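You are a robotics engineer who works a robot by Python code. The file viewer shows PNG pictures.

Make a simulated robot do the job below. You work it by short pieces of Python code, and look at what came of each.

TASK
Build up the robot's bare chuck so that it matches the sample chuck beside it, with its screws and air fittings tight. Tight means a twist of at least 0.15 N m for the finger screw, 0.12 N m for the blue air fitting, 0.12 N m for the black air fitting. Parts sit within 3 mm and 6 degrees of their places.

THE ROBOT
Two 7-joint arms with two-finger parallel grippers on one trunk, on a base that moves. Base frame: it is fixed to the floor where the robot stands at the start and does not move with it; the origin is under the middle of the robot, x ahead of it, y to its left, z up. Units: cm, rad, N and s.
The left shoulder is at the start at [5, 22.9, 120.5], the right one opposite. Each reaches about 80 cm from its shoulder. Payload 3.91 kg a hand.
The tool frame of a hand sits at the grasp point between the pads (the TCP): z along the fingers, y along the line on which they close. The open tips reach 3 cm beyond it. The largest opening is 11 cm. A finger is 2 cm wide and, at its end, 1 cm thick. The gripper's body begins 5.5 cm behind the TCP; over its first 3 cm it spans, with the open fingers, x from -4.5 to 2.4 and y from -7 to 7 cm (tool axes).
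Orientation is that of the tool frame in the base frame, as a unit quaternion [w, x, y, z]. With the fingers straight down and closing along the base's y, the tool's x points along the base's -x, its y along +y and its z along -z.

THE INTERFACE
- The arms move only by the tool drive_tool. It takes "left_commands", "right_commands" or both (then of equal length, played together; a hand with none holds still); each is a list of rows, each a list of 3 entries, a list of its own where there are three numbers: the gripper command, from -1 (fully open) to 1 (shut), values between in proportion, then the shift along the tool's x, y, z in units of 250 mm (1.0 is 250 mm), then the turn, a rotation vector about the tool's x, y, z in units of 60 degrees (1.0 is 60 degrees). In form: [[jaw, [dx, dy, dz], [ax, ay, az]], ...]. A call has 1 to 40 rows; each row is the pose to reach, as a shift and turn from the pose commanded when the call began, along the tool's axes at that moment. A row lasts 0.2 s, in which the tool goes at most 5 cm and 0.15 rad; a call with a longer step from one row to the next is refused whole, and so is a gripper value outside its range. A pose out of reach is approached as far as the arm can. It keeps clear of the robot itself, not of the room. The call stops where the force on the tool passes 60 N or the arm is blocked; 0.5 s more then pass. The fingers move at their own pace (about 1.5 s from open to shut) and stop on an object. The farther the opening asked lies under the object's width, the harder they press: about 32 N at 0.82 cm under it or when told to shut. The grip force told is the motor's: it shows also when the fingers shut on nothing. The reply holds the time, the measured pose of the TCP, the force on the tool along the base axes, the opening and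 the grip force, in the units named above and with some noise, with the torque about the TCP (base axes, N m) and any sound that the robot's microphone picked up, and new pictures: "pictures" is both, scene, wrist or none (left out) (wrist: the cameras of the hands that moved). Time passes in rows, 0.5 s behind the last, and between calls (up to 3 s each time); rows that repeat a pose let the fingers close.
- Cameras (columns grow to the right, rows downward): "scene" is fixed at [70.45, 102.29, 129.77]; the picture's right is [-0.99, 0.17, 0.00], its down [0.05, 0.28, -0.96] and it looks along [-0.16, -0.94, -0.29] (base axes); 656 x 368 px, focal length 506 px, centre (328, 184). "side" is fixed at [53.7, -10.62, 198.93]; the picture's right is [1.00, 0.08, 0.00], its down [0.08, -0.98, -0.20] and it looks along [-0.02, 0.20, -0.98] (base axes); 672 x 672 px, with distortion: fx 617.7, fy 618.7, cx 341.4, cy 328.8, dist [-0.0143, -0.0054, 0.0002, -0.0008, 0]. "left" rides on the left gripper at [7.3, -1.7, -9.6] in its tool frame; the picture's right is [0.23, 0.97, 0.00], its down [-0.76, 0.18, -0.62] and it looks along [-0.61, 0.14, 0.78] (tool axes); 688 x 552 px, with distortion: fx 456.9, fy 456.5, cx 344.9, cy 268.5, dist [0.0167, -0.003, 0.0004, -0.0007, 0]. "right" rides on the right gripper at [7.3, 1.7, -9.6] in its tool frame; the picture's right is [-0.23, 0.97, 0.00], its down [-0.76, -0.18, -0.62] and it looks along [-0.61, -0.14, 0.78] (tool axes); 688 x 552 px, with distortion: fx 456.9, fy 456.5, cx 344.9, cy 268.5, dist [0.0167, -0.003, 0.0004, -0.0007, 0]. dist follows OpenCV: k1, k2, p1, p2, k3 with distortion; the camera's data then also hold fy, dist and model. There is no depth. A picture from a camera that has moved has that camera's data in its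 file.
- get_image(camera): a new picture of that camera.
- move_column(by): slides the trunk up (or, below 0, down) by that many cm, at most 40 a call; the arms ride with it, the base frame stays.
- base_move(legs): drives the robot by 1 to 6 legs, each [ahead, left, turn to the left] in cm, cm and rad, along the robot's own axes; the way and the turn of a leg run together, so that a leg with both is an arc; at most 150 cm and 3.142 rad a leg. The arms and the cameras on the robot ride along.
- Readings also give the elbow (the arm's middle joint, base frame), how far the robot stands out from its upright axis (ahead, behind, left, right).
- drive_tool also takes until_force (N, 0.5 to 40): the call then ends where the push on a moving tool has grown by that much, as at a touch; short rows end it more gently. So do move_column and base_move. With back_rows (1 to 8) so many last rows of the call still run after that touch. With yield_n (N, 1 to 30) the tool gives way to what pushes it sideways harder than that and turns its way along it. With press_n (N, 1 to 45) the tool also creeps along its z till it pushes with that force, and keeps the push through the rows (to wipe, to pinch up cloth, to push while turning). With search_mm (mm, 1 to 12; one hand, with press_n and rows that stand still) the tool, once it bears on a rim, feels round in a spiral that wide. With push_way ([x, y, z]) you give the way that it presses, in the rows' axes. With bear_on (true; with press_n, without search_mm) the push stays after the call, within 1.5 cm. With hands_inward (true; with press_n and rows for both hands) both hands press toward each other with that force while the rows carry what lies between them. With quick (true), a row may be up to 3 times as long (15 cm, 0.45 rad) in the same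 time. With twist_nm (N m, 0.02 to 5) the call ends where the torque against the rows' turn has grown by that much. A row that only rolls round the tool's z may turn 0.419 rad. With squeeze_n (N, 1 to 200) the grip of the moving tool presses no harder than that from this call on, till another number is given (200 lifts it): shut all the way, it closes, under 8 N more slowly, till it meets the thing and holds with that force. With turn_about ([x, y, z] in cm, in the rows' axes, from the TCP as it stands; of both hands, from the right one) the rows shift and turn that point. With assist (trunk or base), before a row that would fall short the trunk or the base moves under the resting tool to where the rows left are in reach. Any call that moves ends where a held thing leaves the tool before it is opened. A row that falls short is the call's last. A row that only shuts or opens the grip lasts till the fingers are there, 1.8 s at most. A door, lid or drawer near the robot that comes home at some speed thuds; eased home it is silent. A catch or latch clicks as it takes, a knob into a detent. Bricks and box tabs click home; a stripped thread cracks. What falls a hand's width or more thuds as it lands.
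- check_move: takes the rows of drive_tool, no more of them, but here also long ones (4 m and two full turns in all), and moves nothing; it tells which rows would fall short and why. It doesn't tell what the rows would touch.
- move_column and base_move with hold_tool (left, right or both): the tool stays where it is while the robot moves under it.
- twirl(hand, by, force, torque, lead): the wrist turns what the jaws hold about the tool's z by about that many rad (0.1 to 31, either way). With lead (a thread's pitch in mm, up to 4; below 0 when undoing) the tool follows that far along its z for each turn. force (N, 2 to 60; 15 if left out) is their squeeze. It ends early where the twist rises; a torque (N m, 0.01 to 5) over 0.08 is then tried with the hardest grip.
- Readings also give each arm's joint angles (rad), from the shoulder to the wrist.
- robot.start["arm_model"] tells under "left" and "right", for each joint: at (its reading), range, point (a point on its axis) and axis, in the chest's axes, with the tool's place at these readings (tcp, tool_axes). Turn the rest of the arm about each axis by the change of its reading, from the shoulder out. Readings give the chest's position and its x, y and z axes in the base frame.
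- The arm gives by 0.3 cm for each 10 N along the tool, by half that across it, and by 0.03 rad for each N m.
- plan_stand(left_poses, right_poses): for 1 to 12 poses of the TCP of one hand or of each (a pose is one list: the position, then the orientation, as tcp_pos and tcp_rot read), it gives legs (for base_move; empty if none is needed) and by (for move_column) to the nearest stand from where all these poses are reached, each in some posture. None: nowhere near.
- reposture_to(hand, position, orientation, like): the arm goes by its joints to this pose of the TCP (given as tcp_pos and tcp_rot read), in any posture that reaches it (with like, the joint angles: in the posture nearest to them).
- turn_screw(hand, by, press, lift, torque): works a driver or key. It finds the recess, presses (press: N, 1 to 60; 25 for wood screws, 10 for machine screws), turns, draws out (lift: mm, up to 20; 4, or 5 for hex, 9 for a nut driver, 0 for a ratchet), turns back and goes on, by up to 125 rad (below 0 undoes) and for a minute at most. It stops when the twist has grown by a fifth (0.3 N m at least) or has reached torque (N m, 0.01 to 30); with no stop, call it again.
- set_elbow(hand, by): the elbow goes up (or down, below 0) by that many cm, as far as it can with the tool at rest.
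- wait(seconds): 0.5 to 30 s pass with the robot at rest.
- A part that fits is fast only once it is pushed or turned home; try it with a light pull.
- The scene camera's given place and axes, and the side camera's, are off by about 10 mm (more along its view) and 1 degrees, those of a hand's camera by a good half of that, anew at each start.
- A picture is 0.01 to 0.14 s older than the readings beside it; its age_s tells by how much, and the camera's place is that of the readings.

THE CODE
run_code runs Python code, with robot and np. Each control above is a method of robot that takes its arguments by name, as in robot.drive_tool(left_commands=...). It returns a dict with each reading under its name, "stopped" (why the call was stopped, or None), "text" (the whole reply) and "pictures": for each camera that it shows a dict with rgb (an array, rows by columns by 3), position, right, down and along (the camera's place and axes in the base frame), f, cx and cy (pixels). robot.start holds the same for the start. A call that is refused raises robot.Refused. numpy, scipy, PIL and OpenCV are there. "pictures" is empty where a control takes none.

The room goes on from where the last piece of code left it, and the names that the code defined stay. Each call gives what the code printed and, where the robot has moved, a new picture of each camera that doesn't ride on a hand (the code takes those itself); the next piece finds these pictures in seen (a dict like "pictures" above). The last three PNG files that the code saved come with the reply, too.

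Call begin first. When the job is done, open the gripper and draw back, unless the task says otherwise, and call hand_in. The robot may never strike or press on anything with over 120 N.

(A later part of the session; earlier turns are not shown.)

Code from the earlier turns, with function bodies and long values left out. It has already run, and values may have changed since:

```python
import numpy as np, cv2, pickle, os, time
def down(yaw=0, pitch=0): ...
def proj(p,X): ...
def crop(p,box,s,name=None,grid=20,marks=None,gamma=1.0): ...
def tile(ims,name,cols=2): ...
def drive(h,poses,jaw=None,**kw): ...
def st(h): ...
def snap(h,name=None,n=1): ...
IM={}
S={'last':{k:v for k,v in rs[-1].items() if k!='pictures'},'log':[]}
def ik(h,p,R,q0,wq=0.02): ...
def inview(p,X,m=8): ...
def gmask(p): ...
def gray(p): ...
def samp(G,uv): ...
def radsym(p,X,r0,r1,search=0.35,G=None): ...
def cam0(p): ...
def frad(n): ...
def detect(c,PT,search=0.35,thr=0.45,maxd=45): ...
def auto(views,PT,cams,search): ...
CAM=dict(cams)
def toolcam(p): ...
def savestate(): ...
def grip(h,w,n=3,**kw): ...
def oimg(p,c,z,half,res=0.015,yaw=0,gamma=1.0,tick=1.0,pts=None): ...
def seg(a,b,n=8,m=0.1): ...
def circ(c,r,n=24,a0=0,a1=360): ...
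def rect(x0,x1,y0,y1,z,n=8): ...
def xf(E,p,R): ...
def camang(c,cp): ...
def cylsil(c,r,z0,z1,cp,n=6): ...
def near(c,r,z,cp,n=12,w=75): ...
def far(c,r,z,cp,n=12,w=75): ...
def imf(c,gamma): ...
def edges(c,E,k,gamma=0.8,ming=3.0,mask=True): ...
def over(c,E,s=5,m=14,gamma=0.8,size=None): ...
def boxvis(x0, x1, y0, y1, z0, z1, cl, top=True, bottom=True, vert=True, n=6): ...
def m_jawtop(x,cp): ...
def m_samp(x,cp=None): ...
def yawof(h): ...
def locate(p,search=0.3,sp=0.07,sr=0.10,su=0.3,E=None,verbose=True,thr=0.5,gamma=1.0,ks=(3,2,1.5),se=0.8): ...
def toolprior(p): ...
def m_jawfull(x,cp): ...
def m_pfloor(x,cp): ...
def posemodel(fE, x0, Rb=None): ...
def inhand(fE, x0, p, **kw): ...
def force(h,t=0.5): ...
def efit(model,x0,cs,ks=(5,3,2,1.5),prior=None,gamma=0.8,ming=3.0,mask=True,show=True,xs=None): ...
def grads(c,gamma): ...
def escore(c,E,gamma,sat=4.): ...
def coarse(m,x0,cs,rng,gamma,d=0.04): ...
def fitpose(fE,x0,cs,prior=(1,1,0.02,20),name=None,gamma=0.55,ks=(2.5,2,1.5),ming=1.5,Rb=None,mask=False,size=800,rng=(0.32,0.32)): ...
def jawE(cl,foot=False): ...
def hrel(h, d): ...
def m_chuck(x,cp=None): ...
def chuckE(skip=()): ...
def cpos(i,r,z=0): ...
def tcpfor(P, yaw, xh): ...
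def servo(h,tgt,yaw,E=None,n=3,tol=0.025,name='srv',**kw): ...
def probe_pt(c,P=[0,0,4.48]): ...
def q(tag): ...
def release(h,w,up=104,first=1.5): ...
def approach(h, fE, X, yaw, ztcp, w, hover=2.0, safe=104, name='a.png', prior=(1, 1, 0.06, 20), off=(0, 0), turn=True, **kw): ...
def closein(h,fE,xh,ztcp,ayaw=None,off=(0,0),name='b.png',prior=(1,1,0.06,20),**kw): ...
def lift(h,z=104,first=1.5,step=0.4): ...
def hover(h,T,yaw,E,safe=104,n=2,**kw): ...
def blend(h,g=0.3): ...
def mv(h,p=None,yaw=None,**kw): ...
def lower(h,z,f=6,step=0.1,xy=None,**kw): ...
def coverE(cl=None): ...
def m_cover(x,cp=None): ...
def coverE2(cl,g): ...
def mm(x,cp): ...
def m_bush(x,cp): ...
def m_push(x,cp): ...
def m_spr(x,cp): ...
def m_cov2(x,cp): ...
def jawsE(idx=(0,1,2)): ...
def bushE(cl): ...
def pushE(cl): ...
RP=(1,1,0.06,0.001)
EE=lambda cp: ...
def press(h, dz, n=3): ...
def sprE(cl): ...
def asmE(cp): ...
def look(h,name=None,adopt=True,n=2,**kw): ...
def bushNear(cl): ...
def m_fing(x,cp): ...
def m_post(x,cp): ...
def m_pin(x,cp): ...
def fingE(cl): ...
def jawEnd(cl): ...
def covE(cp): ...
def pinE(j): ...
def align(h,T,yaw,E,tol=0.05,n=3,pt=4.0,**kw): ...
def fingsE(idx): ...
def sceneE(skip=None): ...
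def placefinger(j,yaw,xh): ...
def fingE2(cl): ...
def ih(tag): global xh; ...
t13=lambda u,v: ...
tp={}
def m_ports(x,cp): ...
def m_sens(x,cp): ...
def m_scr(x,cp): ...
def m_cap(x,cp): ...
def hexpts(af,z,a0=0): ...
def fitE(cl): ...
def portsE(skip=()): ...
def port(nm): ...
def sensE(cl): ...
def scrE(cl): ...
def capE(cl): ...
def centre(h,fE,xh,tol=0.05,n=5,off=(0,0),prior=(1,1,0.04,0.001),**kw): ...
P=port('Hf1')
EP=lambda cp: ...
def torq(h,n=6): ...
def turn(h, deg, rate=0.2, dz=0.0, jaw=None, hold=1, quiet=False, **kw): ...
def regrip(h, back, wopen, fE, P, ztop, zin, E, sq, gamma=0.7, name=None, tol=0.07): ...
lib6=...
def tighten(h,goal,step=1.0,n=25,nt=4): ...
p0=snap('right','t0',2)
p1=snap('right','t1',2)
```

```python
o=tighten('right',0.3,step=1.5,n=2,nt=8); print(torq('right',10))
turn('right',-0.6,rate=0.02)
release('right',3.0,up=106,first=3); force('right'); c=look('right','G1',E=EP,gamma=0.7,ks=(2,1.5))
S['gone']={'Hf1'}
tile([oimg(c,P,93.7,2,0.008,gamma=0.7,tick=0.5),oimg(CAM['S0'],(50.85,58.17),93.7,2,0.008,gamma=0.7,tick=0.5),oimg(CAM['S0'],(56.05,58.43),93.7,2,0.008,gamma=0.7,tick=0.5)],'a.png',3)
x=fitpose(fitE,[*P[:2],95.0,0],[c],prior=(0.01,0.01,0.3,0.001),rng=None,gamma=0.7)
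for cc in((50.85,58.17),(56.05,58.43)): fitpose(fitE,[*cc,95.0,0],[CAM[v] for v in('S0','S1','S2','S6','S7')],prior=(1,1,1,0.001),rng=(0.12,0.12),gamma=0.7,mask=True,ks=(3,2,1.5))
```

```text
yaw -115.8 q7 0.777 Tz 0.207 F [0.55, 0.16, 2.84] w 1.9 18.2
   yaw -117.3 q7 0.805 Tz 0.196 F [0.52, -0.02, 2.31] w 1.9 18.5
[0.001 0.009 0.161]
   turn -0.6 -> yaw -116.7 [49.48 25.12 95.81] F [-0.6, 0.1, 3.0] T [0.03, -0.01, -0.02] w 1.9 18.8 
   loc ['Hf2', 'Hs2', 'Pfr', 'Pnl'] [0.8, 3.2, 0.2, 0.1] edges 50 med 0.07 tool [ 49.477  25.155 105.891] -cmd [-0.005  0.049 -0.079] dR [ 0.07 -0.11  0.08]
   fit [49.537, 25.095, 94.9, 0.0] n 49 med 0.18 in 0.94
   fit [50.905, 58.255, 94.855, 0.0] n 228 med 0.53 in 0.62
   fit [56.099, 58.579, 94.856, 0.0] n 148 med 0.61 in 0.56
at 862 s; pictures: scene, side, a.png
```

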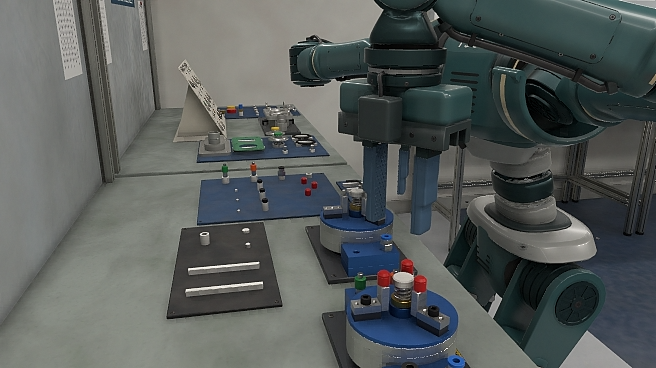

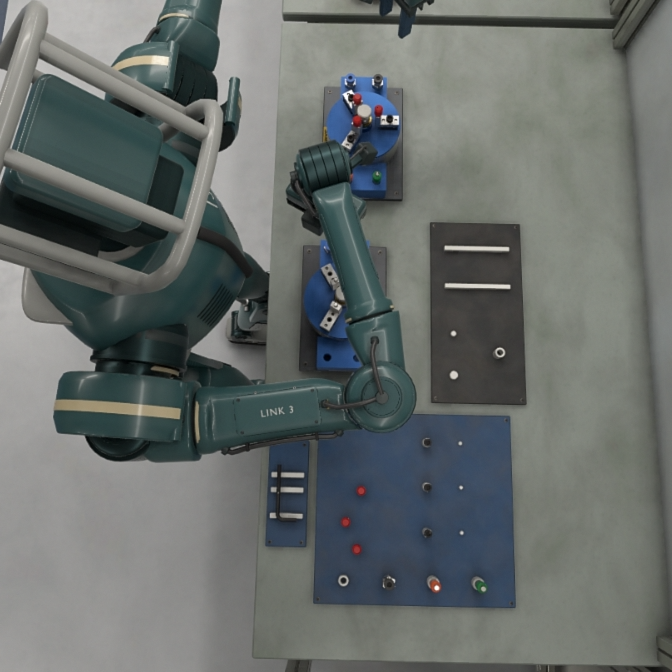

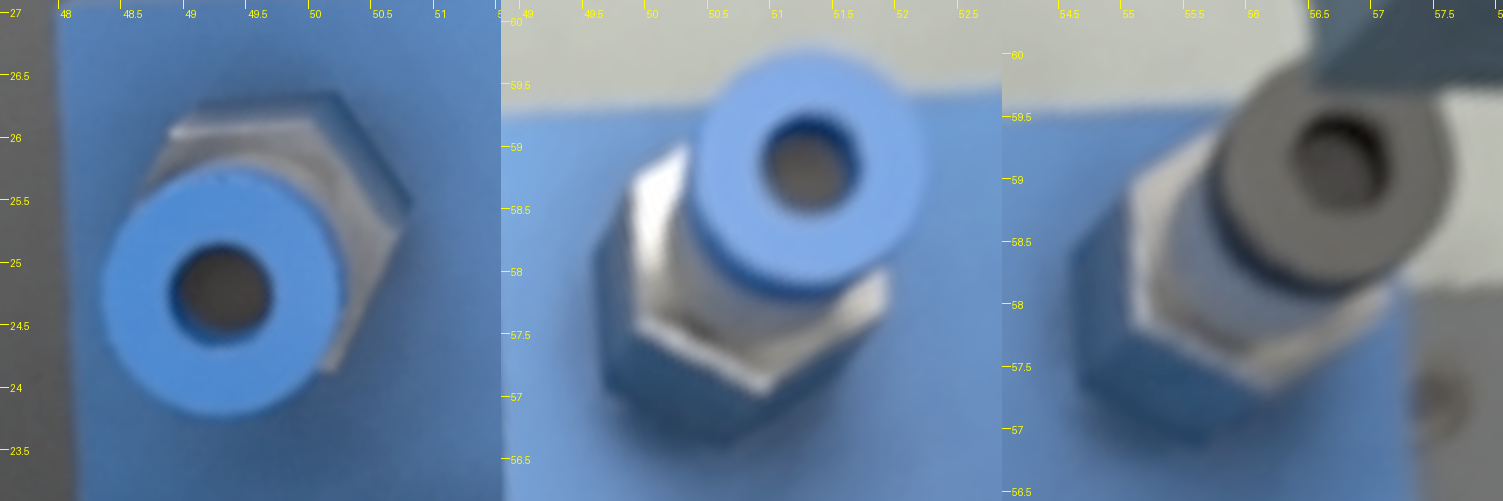

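```python
savestate()
mv('right',[56,10,108],-60,w=3.4,hold=0)
xh=approach('right',fitE,[*tp['black'][0],-27.2],-27.2,92.8,3.4,prior=RP,gamma=0.6,safe=107,hover=3.0,size=500)
xh=closein('right',fitE,xh,92.8,prior=RP,gamma=0.6,size=600)
xh=centre('right',fitE,xh,gamma=0.6)
```

```text
fit [-0.092, 0.045, -3.756, 0.0] n 52 med 0.2 in 0.87
   fit [-0.033, -0.011, -0.761, 0.0] n 52 med 0.35 in 0.81
right cmd [ 63.29 -31.06  92.8 ] meas [ 63.3  -30.99  92.91] dR [0.05 0.22 0.01] F [-0.16, 0.15, -0.04] T [0.0, 0.0, 0.0] w 3.41 g 0.0 q [1.21, 1.38, -1.46, 1.71, -1.67, 1.35, -2.33] cz 121.3
at 876 s; pictures: scene, side, a.png, b.png
```

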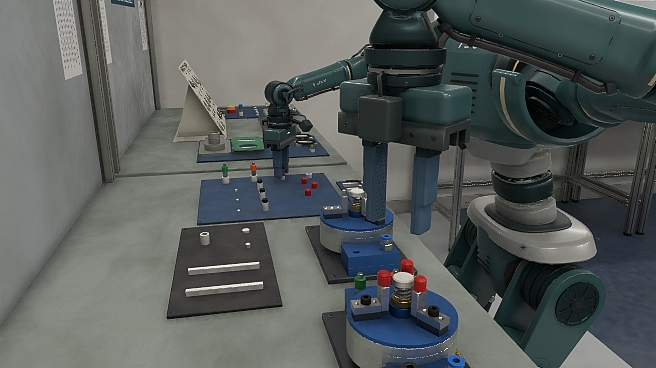

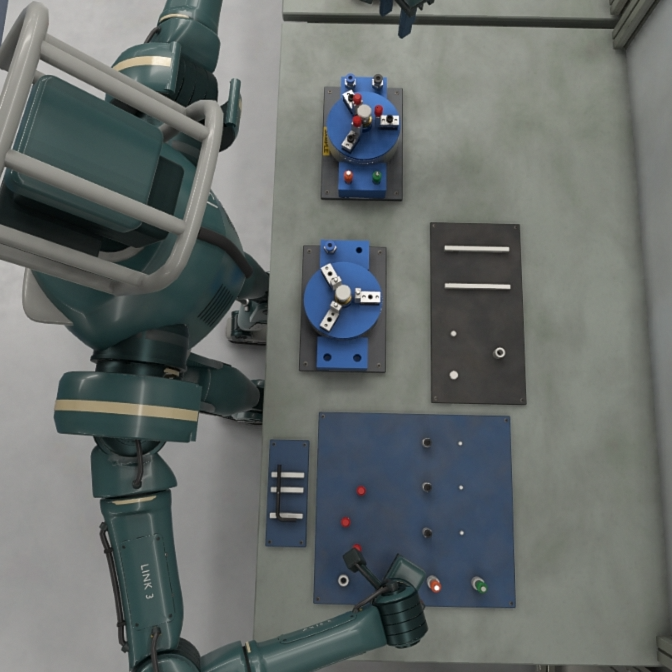

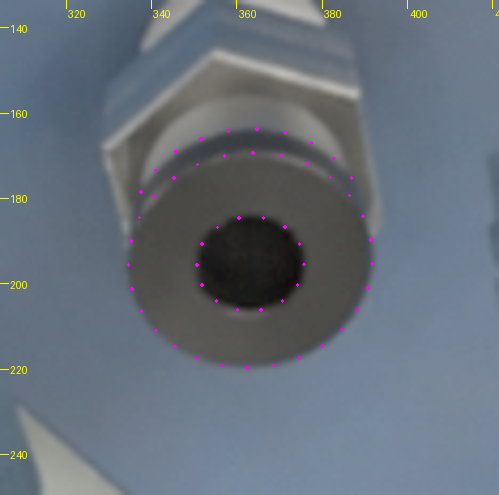

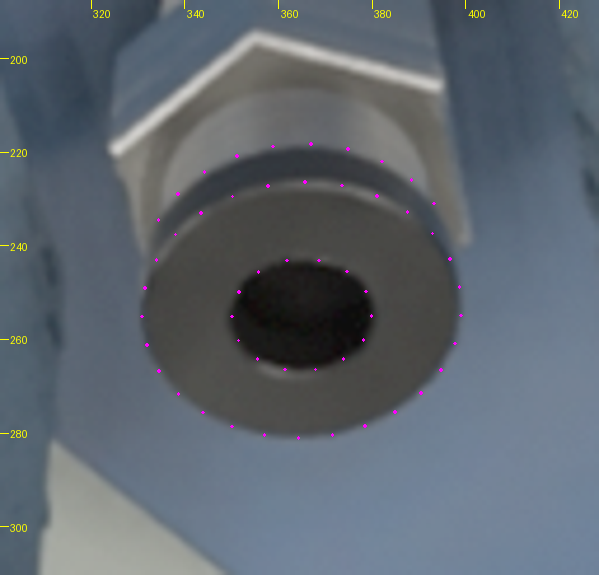

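```python
grip('right',0,4,squeeze_n=200); lift('right',106,first=1.6); force('right')
xh=inhand(fitE,[0,0,-0.8,0],snap('right','h',2),prior=(1,1,0.04,0.001),rng=(0.12,0.12),gamma=0.6)
P=port('Hf2'); yaw=32.8; T=tcpfor(P,yaw,[xh[0],xh[1],0]); T[2]=97.2
mv('right',[58,-5,108],0,step=2); mv('right',[T[0],T[1],108],yaw,step=2); mv('right',[T[0],T[1],100.5],yaw,step=1); force('right'); st('right')
c,e=align('right',[T[0],T[1],100.5],yaw,EP,tol=0.15)
x=inhand(fitE,xh,IM['srv'],prior=(1,1,0.2,0.001),rng=(0.2,0.12),gamma=0.6)
crop(c,(100,0,620,400),2,'b.png',gamma=0.7,marks=proj(c,np.vstack([portsE(),circ(P,0.6,16)])[:,:3]))
assert abs(x[2]-xh[2])<0.15
mv('right',T,yaw,step=0.5,until_force=3); force('right')
c,e=align('right',T,yaw,EP,tol=0.05)
r=lower('right',95.9,f=3,step=0.06,xy=T[:2])
c=look('right','srv',E=EP,adopt=False,gamma=0.7,ks=(2,1.5)); crop(c,(200,80,520,330),3,'a.png',gamma=0.7); print(T)
```

```text
fit [0.009, 0.012, -0.819, -0.0] n 52 med 0.36 in 0.85
right cmd [ 54.77  25.34 100.46] meas [ 54.84  25.35 100.36] dR [-0.1  -0.11 -0.02] F [0.08, -0.32, -0.45] T [0.01, -0.01, -0.03] w 1.87 g 32.3 q [1.48, -0.08, -1.55, 1.68, -1.66, 1.61, -1.95] cz 121.12
   align [-0.103  0.017  0.078] [-0.1  -0.16  0.03] 2
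   fit [0.08, -0.001, -0.901, -0.0] n 52 med 0.23 in 0.85
   align [-0.055  0.018  0.   ] [-0.08 -0.08  0.08] 1
   align [ 0.035 -0.012  0.049] [-0.06 -0.13  0.06] 1
  STOP: stopped in row 18 (right hand): the force on the tool changed by as much as was asked; the commanded pose now lies on the row's line, as far along as the tool got
   lower: meas [54.73 25.34 96.37] F [-0.3, -1.4, -1.7] [-0.09 -0.63 -0.22] T [0.01, -0.04, 0.01] w 1.87
   loc ['Cnl'] [0.0] edges 14 med 0.10 tool [54.775 25.408 96.391] -cmd [0.035 0.07  0.071] dR [-0.07 -0.1   0.01]
[54.74  25.339 97.2  ]
at 902 s; pictures: scene, side, b.png, a.png
```

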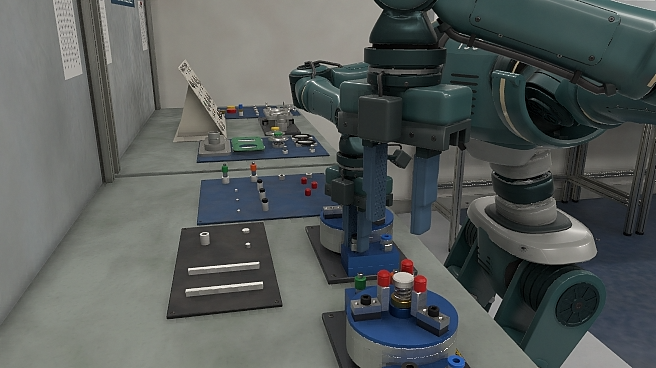

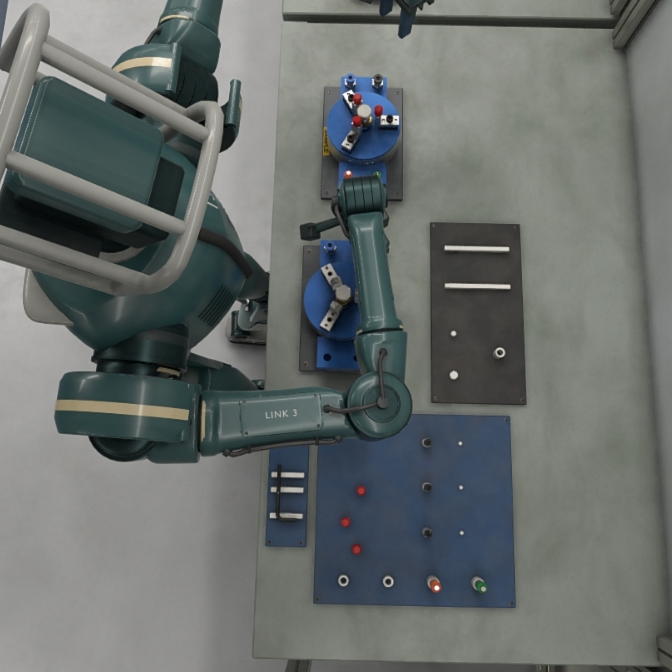

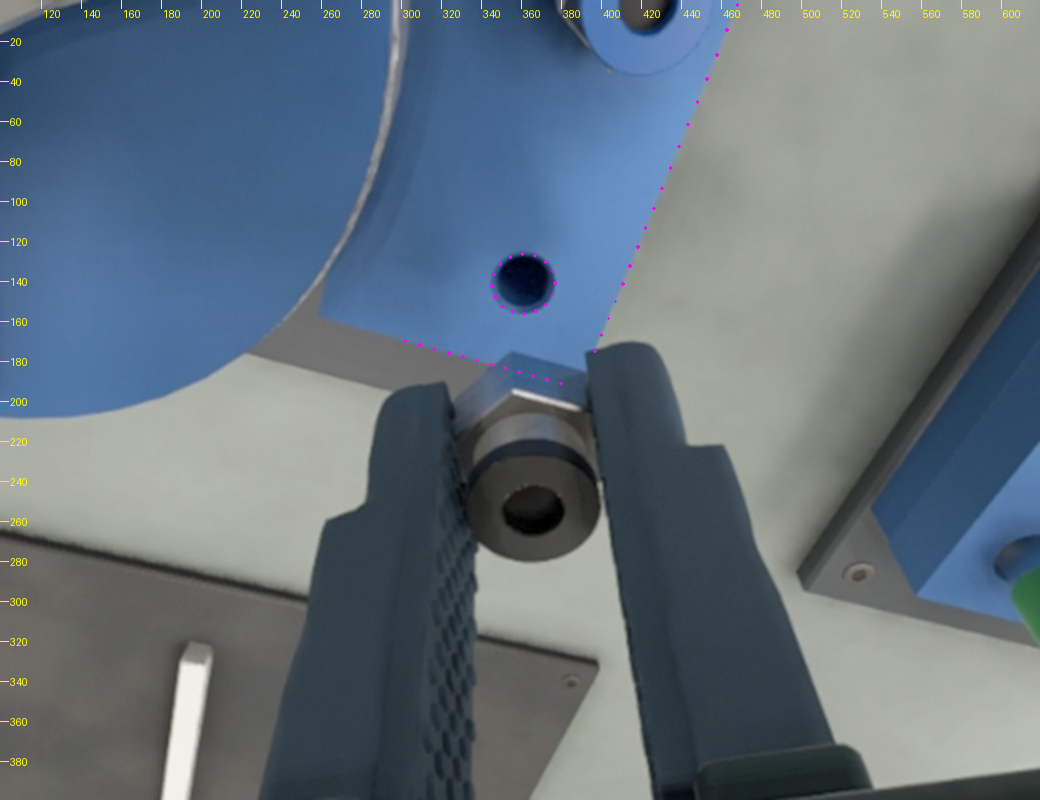

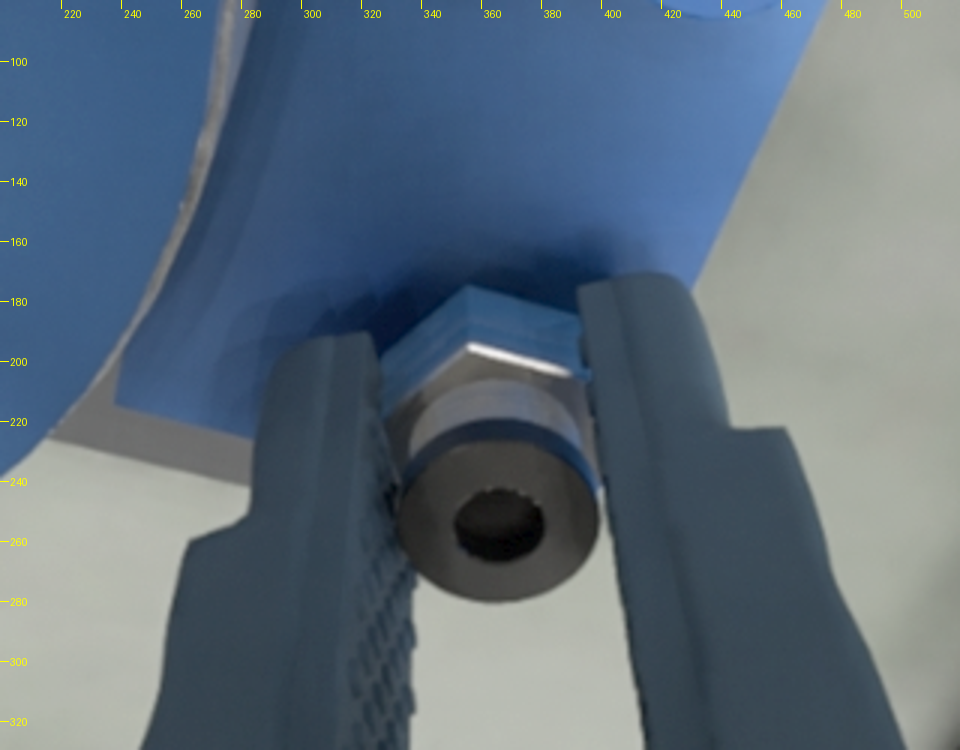

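```python
P=port('Hf2'); print(P, S['gone'])
F=force('right'); st('right')
S['gone']={'Hf1','Hf2'}
c=look('right','srv',E=EP,gamma=0.7,ks=(2,1.5),adopt=False)
x=fitpose(fitE,[P[0],P[1],95.5,0],[c],prior=(0.5,0.5,0.05,0.001),gamma=0.6,rng=(0.15,0.15),name='a.png',size=600)
crop(c,(200,60,520,400),2.5,'b.png',gamma=0.6)
```

```text
[54.741 25.354 92.536] {'Hf1'}
right cmd [54.74 25.34 96.32] meas [54.73 25.34 96.37] dR [-0.27 -0.16 -0.06] F [0.08, -0.65, 0.12] T [-0.01, -0.01, -0.04] w 1.87 g 32.1 q [1.42, -0.08, -1.63, 1.67, -1.72, 1.55, -1.96] cz 121.13
   loc ['Cnl'] [0.1] edges 14 med 0.15 tool [54.772 25.408 96.39 ] -cmd [0.033 0.069 0.07 ] dR [-0.07 -0.1   0.02]
   fit [54.837, 25.442, 95.493, -0.0] n 52 med 0.21 in 0.83
at 902 s; pictures: scene, side, a.png, b.png
```

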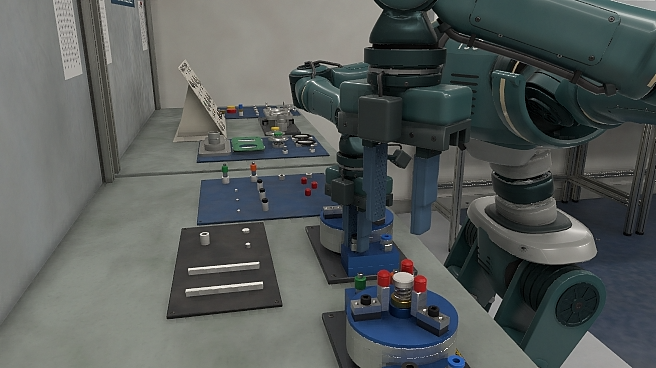

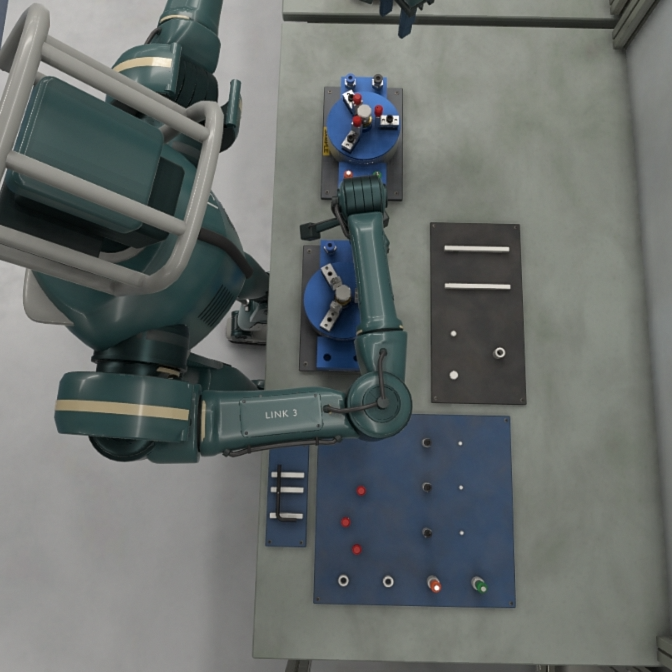

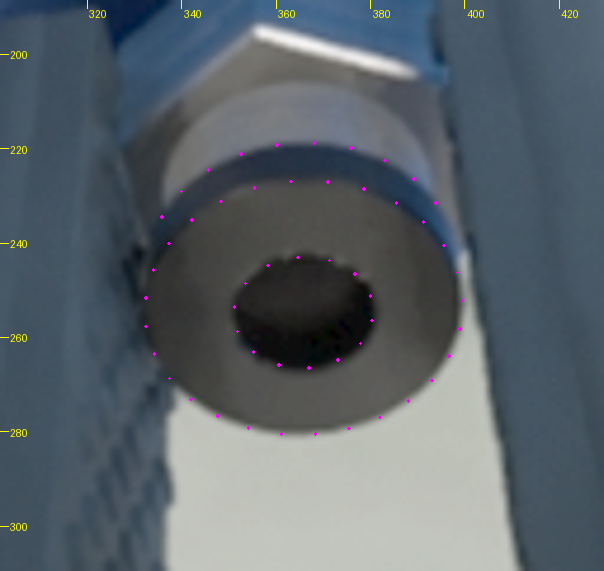

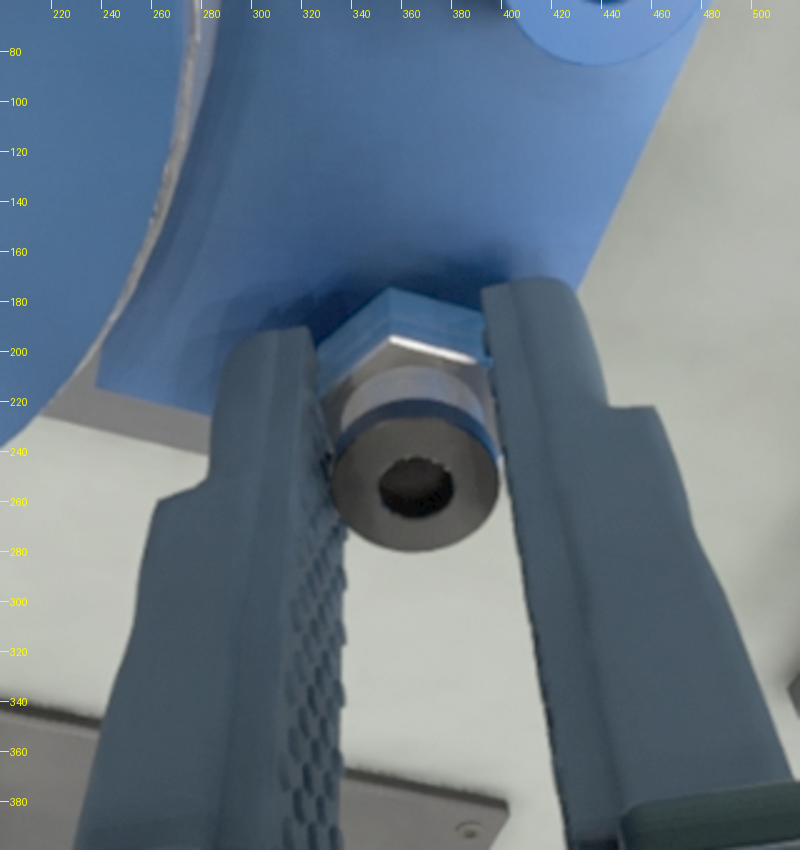

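```python
S['right']['p']=c['tool'][0].copy()
T=np.array([54.71,25.33,96.55]); R=down(32.8)
drive('right',[(T+[0,0,0.05],R),(T,R),(T,R)]); force('right')
c=look('right','srv',E=EP,gamma=0.7,ks=(2,1.5),adopt=False)
r=lower('right',96.05,f=4,step=0.05)
c=look('right','srv',E=EP,gamma=0.7,ks=(2,1.5),adopt=False)
x=fitpose(fitE,[P[0],P[1],c['tool'][0][2]-0.85,0],[c],prior=(0.5,0.5,0.05,0.001),gamma=0.6,rng=(0.15,0.15),name='a.png',size=600)
x=fitpose(fitE,[P[0],P[1],95.4,0],[c],prior=(0.01,0.01,0.3,0.001),gamma=0.6,rng=None,ks=(3,2,1.5))
```

```text
loc ['Cnl'] [0.1] edges 16 med 0.13 tool [54.675 25.25  96.618] -cmd [-0.035 -0.08   0.068] dR [-0.07 -0.16  0.03]
   lower: meas [54.58 25.3  96.2 ] F [0.2, 2.5, 2.0] [0.63 2.78 2.59] T [0.02, -0.02, -0.01] w 1.87
   loc ['Cnl'] [0.1] edges 14 med 0.18 tool [54.704 25.3   96.164] -cmd [-0.006 -0.03   0.114] dR [0.16 0.02 0.01]
   fit [54.739, 25.321, 95.309, -0.0] n 52 med 0.28 in 0.9
   fit [54.747, 25.341, 95.287, 0.0] n 52 med 0.36 in 0.87
at 907 s; pictures: scene, side, a.png
```

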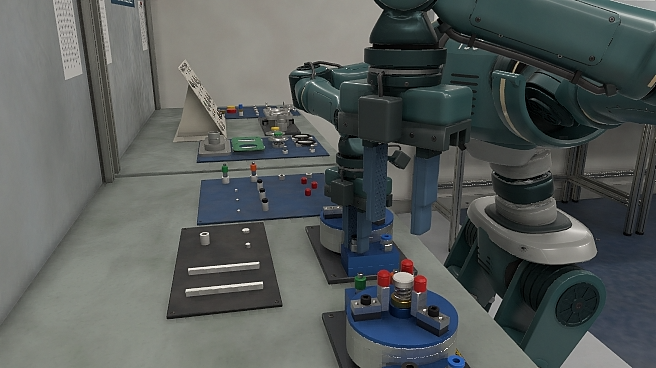

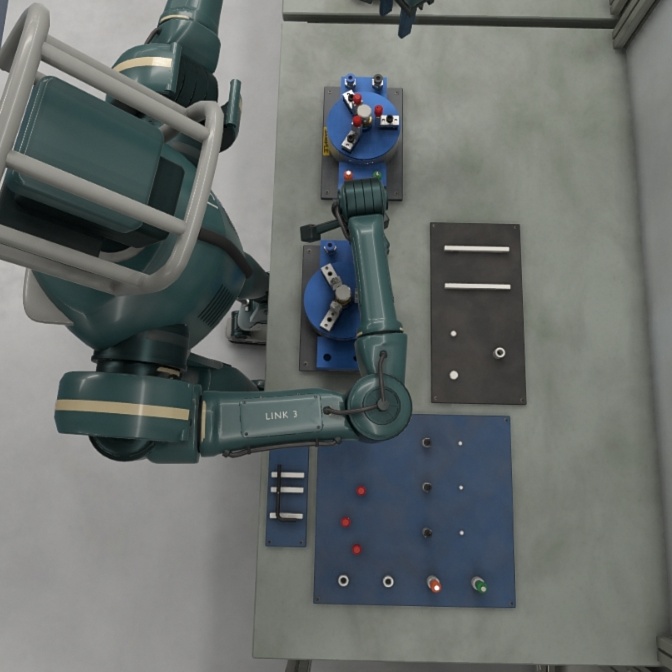

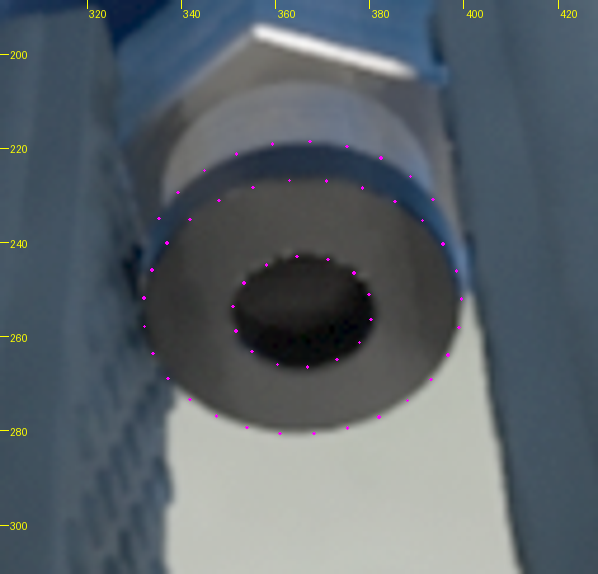

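```python
S['right']['p']=c['tool'][0].copy()+np.array([0.0,0,0]);
T=np.array([54.72,25.35,96.13]); drive('right',[(T+[0,0,0.0],R)]*3); print(force('right'))
for i in range(3):
    r,d=turn('right',60,rate=0.12,press_n=4,twist_nm=0.1)
    if r['stopped']: break
force('right'); st('right')
c=look('right','srv',E=EP,gamma=0.7,ks=(2,1.5),adopt=False)
x=fitpose(fitE,[P[0],P[1],95.25,0],[c],prior=(0.01,0.01,0.3,0.001),gamma=0.6,rng=None,ks=(3,2,1.5),name='a.png',size=500)
```

```text
[0.39 0.29 3.07]
   turn 60.0 -> yaw -27.2 [54.59 25.35 96.17] F [0.8, 1.5, 2.9] T [0.05, 0.02, 0.01] w 1.87 32.1 
   turn 60.0 -> yaw -87.2 [54.59 25.35 96.15] F [0.4, 3.6, 5.2] T [-0.02, -0.02, 0.01] w 1.87 32.1 
   turn 60.0 -> yaw -147.2 [54.7  25.34 96.12] F [1.0, 3.5, 5.9] T [-0.03, 0.02, 0.04] w 1.87 32.7 
right cmd [54.72 25.35 96.12] meas [54.7  25.34 96.12] dR [ 0.03 -0.11 -0.28] F [1.85, 2.95, 5.49] T [-0.04, 0.0, 0.01] w 1.87 g 32.1 q [1.25, -0.08, -1.48, 1.67, -1.88, 1.71, 1.14] cz 121.13
   loc ['Pfl', 'Snr'] [0.4, 0.6] edges 14 med 0.16 tool [54.732 25.357 96.084] -cmd [ 0.012  0.007 -0.036] dR [ 0.01 -0.01 -0.09]
   fit [54.742, 25.349, 95.273, 0.0] n 52 med 0.31 in 0.77
at 915 s; pictures: scene, side, a.png
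```

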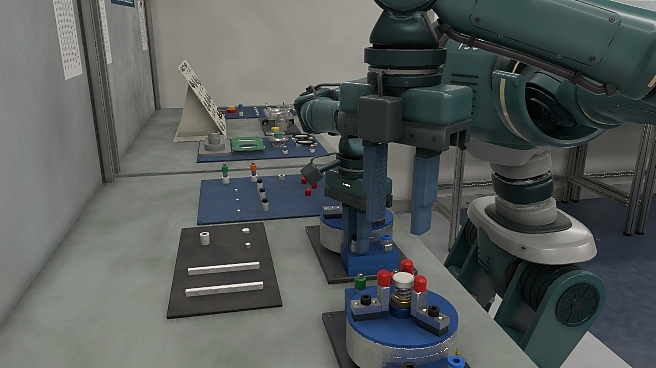

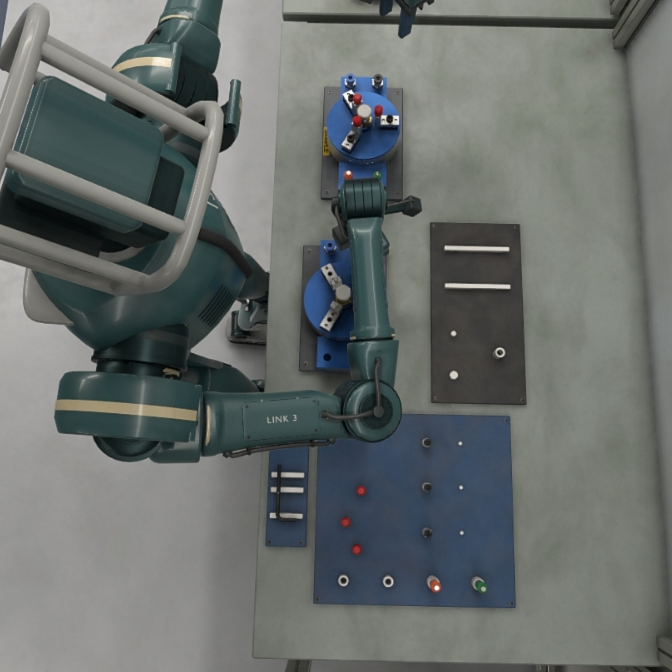

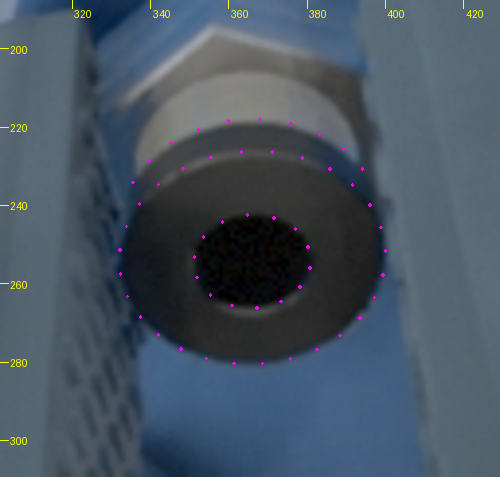

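```python
zt=95.27; tot=180
for k in range(3):
    zt=regrip('right',180,2.9,fitE,P,zt,-0.82,EP,12,gamma=0.6,name='a.png')
    r,d=turn('right',180,rate=0.1,dz=0.06,twist_nm=0.08); tot+=d; zt-=0.07*d/180
    print('total',tot)
    if r['stopped']: break
```

```text
fit [54.742, 25.352, 95.293, 0.0] n 52 med 0.28 in 0.9
   regrip: top 95.293 tool [54.7  25.22 95.91] err [0.05 0.13] elbow z 116.96
   turn 180.0 -> yaw -147.2 [54.65 25.24 95.85] F [0.6, 1.1, -0.4] T [-0.01, 0.01, 0.04] w 1.91 9.9 
total 360
   fit [54.739, 25.358, 95.203, -0.0] n 52 med 0.26 in 0.88
   regrip: top 95.203 tool [54.67 25.25 95.95] err [0.07 0.11] elbow z 116.99
   turn 180.0 -> yaw -147.2 [54.67 25.36 95.96] F [-2.8, -2.9, 0.2] T [-0.11, 0.05, 0.01] w 1.93 9.1 
total 540
   fit [54.741, 25.355, 95.151, -0.0] n 52 med 0.29 in 0.88
   regrip: top 95.151 tool [54.77 25.38 95.96] err [-0.02 -0.03] elbow z 117.22
   turn 180.0 -> yaw -147.3 [54.66 25.22 95.89] F [-2.9, -1.8, 0.3] T [-0.05, 0.08, -0.02] w 1.95 9.7 
total 720
at 965 s; pictures: scene, side, a.png
```

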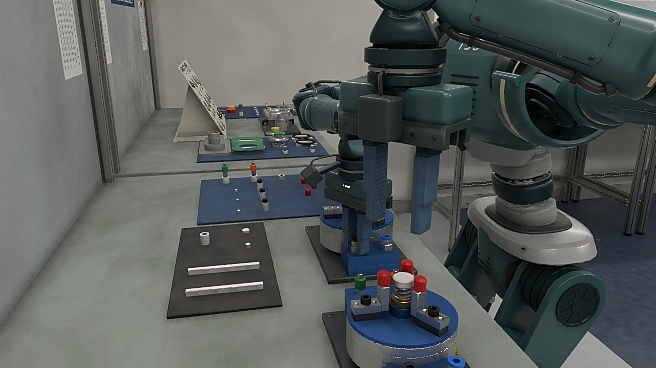

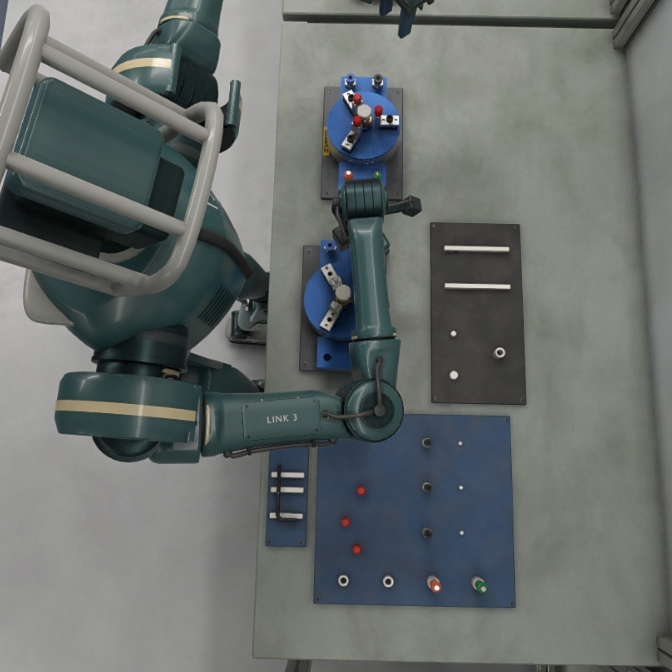

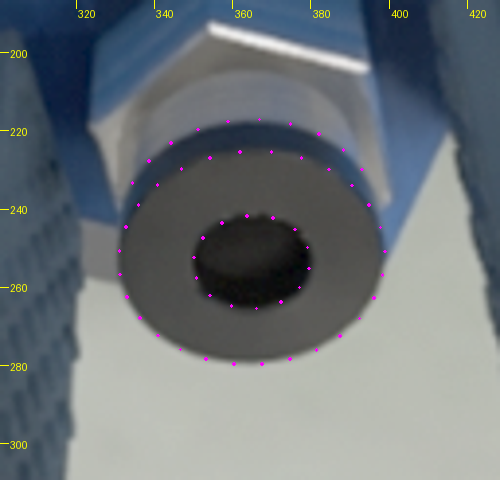

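```python
zt=regrip('right',180,2.9,fitE,P,zt,-0.82,EP,12,gamma=0.6,name='a.png')
r,d=turn('right',180,rate=0.08,dz=0.06,twist_nm=0.08); tot+=d; zt-=0.07*d/180
print('total',tot)
if not r['stopped']:
    zt=regrip('right',180,2.9,fitE,P,zt,-0.82,EP,12,gamma=0.6,name='a.png')
    for k in range(4):
        r,d=turn('right',60,rate=0.04,dz=0.02,twist_nm=0.08); tot+=d; print('total',tot)
        if r['stopped']: break
print(torq('right',6)); st('right')
```

```text
fit [54.743, 25.353, 95.115, 0.0] n 52 med 0.33 in 0.92
   regrip: top 95.115 tool [54.74 25.27 95.91] err [0.01 0.08] elbow z 117.25
Traceback (most recent call last):
  File "code101", line 2, in <module>
    r,d=turn('right',180,rate=0.08,dz=0.06,twist_nm=0.08); tot+=d; zt-=0.07*d/180
        ~~~~^^^^^^^^^^^^^^^^^^^^^^^^^^^^^^^^^^^^^^^^^^^^^
AssertionError
at 975 s; pictures: scene, side, a.png
```

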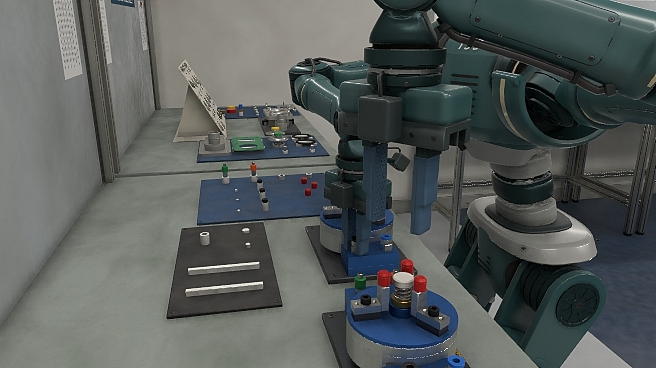

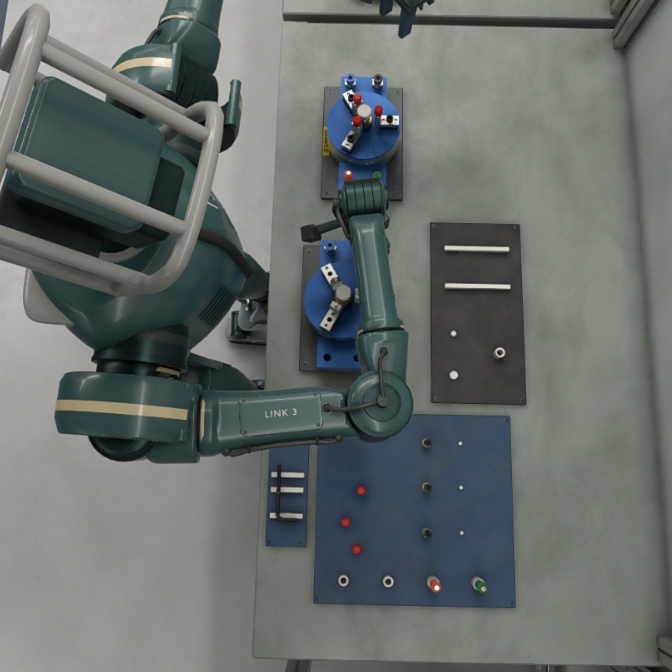

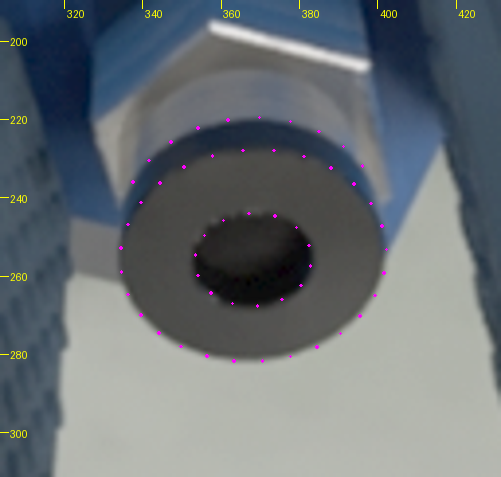

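```python
r,d=turn('right',180,rate=0.09,dz=0.06,twist_nm=0.08); tot+=d; zt-=0.07*d/180
print('total',tot)
if not r['stopped']:
    zt=regrip('right',180,2.9,fitE,P,zt,-0.82,EP,12,gamma=0.6,name='a.png')
    for k in range(4):
        r,d=turn('right',60,rate=0.04,dz=0.02,twist_nm=0.08); tot+=d; print('total',tot)
        if r['stopped']: break
print(torq('right',6)); st('right')
```

```text
turn 180.0 -> yaw -147.3 [54.66 25.33 95.78] F [-2.2, -1.9, 0.0] T [-0.09, 0.08, -0.01] w 1.94 9.9 
total 900
   fit [54.744, 25.35, 95.083, -0.0] n 52 med 0.32 in 0.9
   regrip: top 95.083 tool [54.75 25.4  95.85] err [-0.01 -0.04] elbow z 117.66
   turn 60.0 -> yaw -27.3 [54.79 25.36 95.85] F [0.2, 0.2, -0.1] T [-0.04, 0.04, 0.03] w 1.91 9.6 
total 960
   turn 60.0 -> yaw -87.3 [54.76 25.37 95.83] F [-1.4, -3.7, -0.3] T [-0.04, 0.0, -0.02] w 1.91 9.8 
total 1020
   turn 57.1 -> yaw -144.4 [54.78 25.4  95.8 ] F [0.3, 0.0, 0.1] T [0.0, -0.01, -0.04] w 1.91 9.2 stopped in row 27 (right hand): the torque grew by the amount asked; the commanded pose is now the measured one
total 1077.063228017933
[ 0.002 -0.017 -0.027]
right cmd [54.75 25.37 95.8 ] meas [54.78 25.4  95.8 ] dR [-0.16 -0.06 -0.  ] F [-0.13, -0.36, -0.04] T [0.03, -0.08, -0.01] w 1.91 g 10.0 q [1.28, -0.08, -1.52, 1.66, -1.85, 1.67, 1.1] cz 121.11
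at 1012 s; pictures: scene, side, a.png
```

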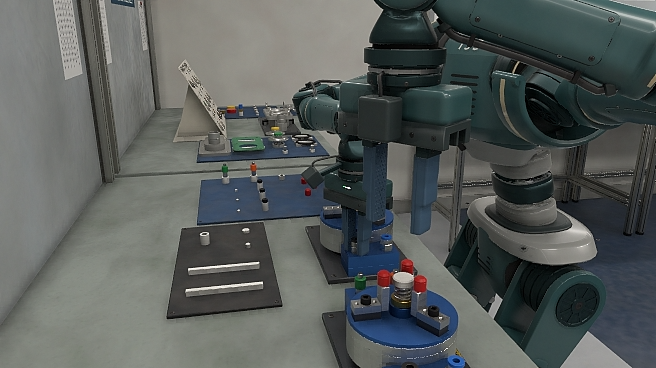

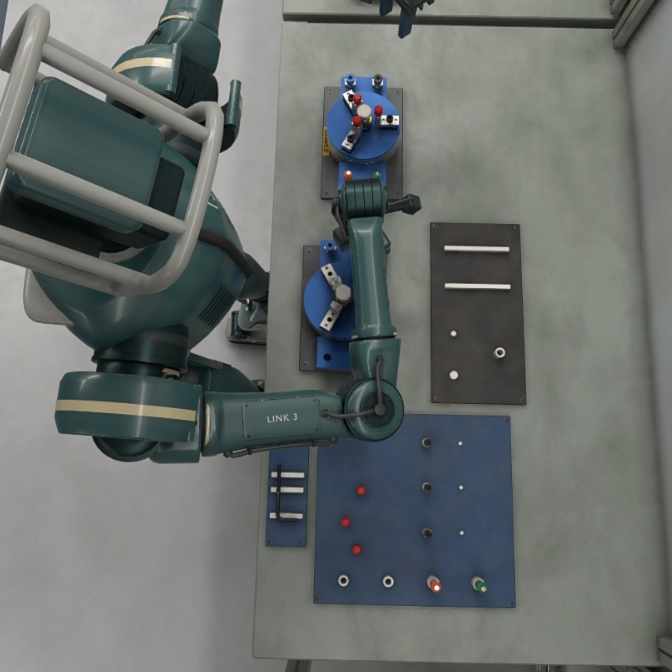

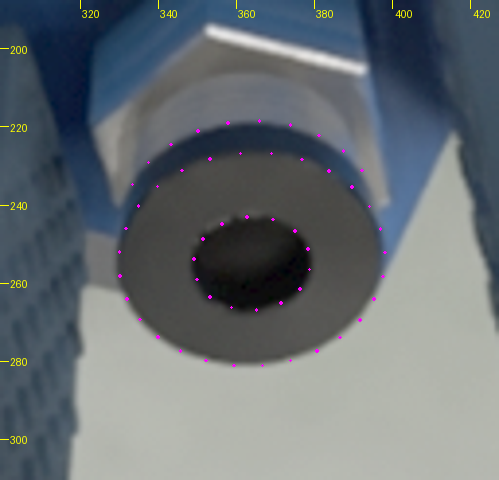

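```python
r,d=turn('right',2.9,rate=0.04,twist_nm=0.1); tot+=d
zt=regrip('right',180,2.9,fitE,P,95.0,-0.82,EP,12,gamma=0.6,name='a.png')
for k in range(3):
    r,d=turn('right',60,rate=0.04,dz=0.02,twist_nm=0.09); tot+=d; print('total',tot)
    if r['stopped']: break
print(torq('right',6)); st('right')
```

```text
turn 1.2 -> yaw -145.6 [54.79 25.4  95.8 ] F [-0.1, 0.5, 1.0] T [0.01, -0.03, -0.05] w 1.91 9.8 stopped in row 3 (right hand): the torque grew by the amount asked; the commanded pose is now the measured one
   fit [54.742, 25.351, 94.958, -0.0] n 52 med 0.31 in 0.92
   regrip: top 94.958 tool [54.74 25.35 95.79] err [-0.    0.01] elbow z 117.28
   turn 1.0 -> yaw 33.5 [54.79 25.4  95.81] F [0.4, 0.8, 0.2] T [0.02, -0.01, -0.03] w 1.95 9.6 stopped in row 2 (right hand): the torque grew by the amount asked; the commanded pose is now the measured one
total 1079.2727108634651
[ 0.007 -0.012 -0.018]
right cmd [54.74 25.35 95.81] meas [54.79 25.4  95.81] dR [-0.19 -0.04  0.14] F [0.15, 0.11, 0.48] T [0.01, 0.01, 0.0] w 1.95 g 9.4 q [1.46, -0.08, -1.67, 1.67, -1.69, 1.49, -1.97] cz 120.96
at 1026 s; pictures: scene, side, a.png
```

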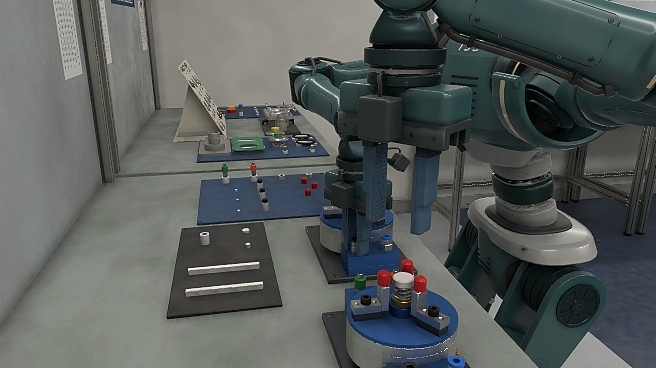

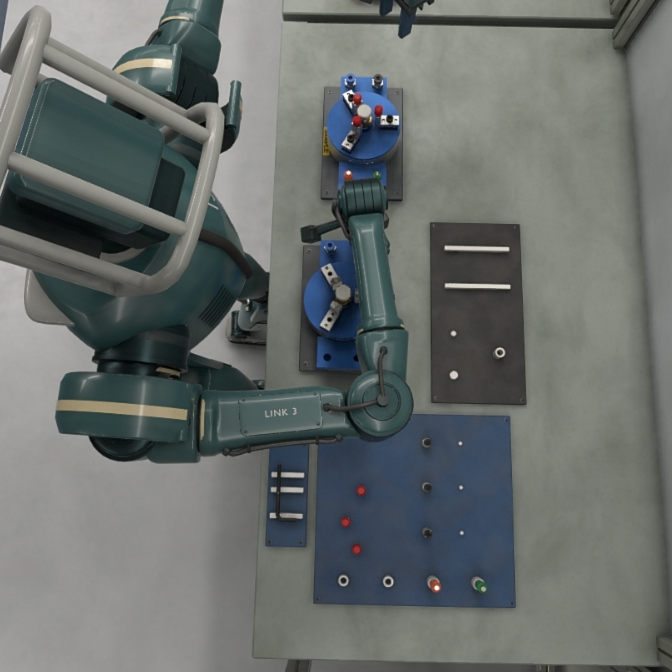

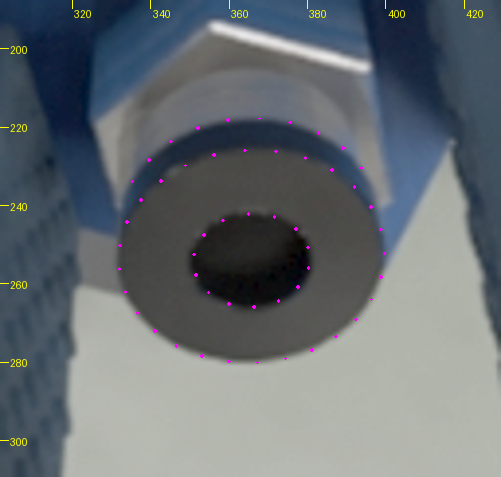

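```python
grip('right',0,3,squeeze_n=20)
t0=torq('right',8); print('t0',t0)
out=tighten('right',0.19,step=1.5,n=20,nt=6)
```

```text
t0 [0.01  0.013 0.007]
   yaw 32.0 q7 -1.946 Tz 0.113 F [-0.1, -0.29, 0.05] w 1.91 18.7
   yaw 30.5 q7 -1.923 Tz 0.128 F [0.06, -0.12, 0.21] w 1.91 18.3
   yaw 29.0 q7 -1.895 Tz 0.150 F [-0.16, -0.4, 0.34] w 1.91 18.7
   yaw 27.5 q7 -1.871 Tz 0.165 F [0.15, 0.1, 0.06] w 1.91 18.5
   yaw 26.0 q7 -1.847 Tz 0.170 F [0.27, -0.1, 0.02] w 1.91 18.3
   yaw 24.5 q7 -1.820 Tz 0.158 F [0.21, -0.46, 0.2] w 1.91 18.0
   yaw 23.0 q7 -1.794 Tz 0.182 F [0.19, -0.19, 0.1] w 1.91 18.2
   yaw 21.5 q7 -1.766 Tz 0.185 F [-0.27, -0.21, -0.13] w 1.91 18.1
   yaw 20.0 q7 -1.745 Tz 0.207 F [0.42, 0.57, -0.05] w 1.91 18.4
at 1064 s; pictures: scene, side
```

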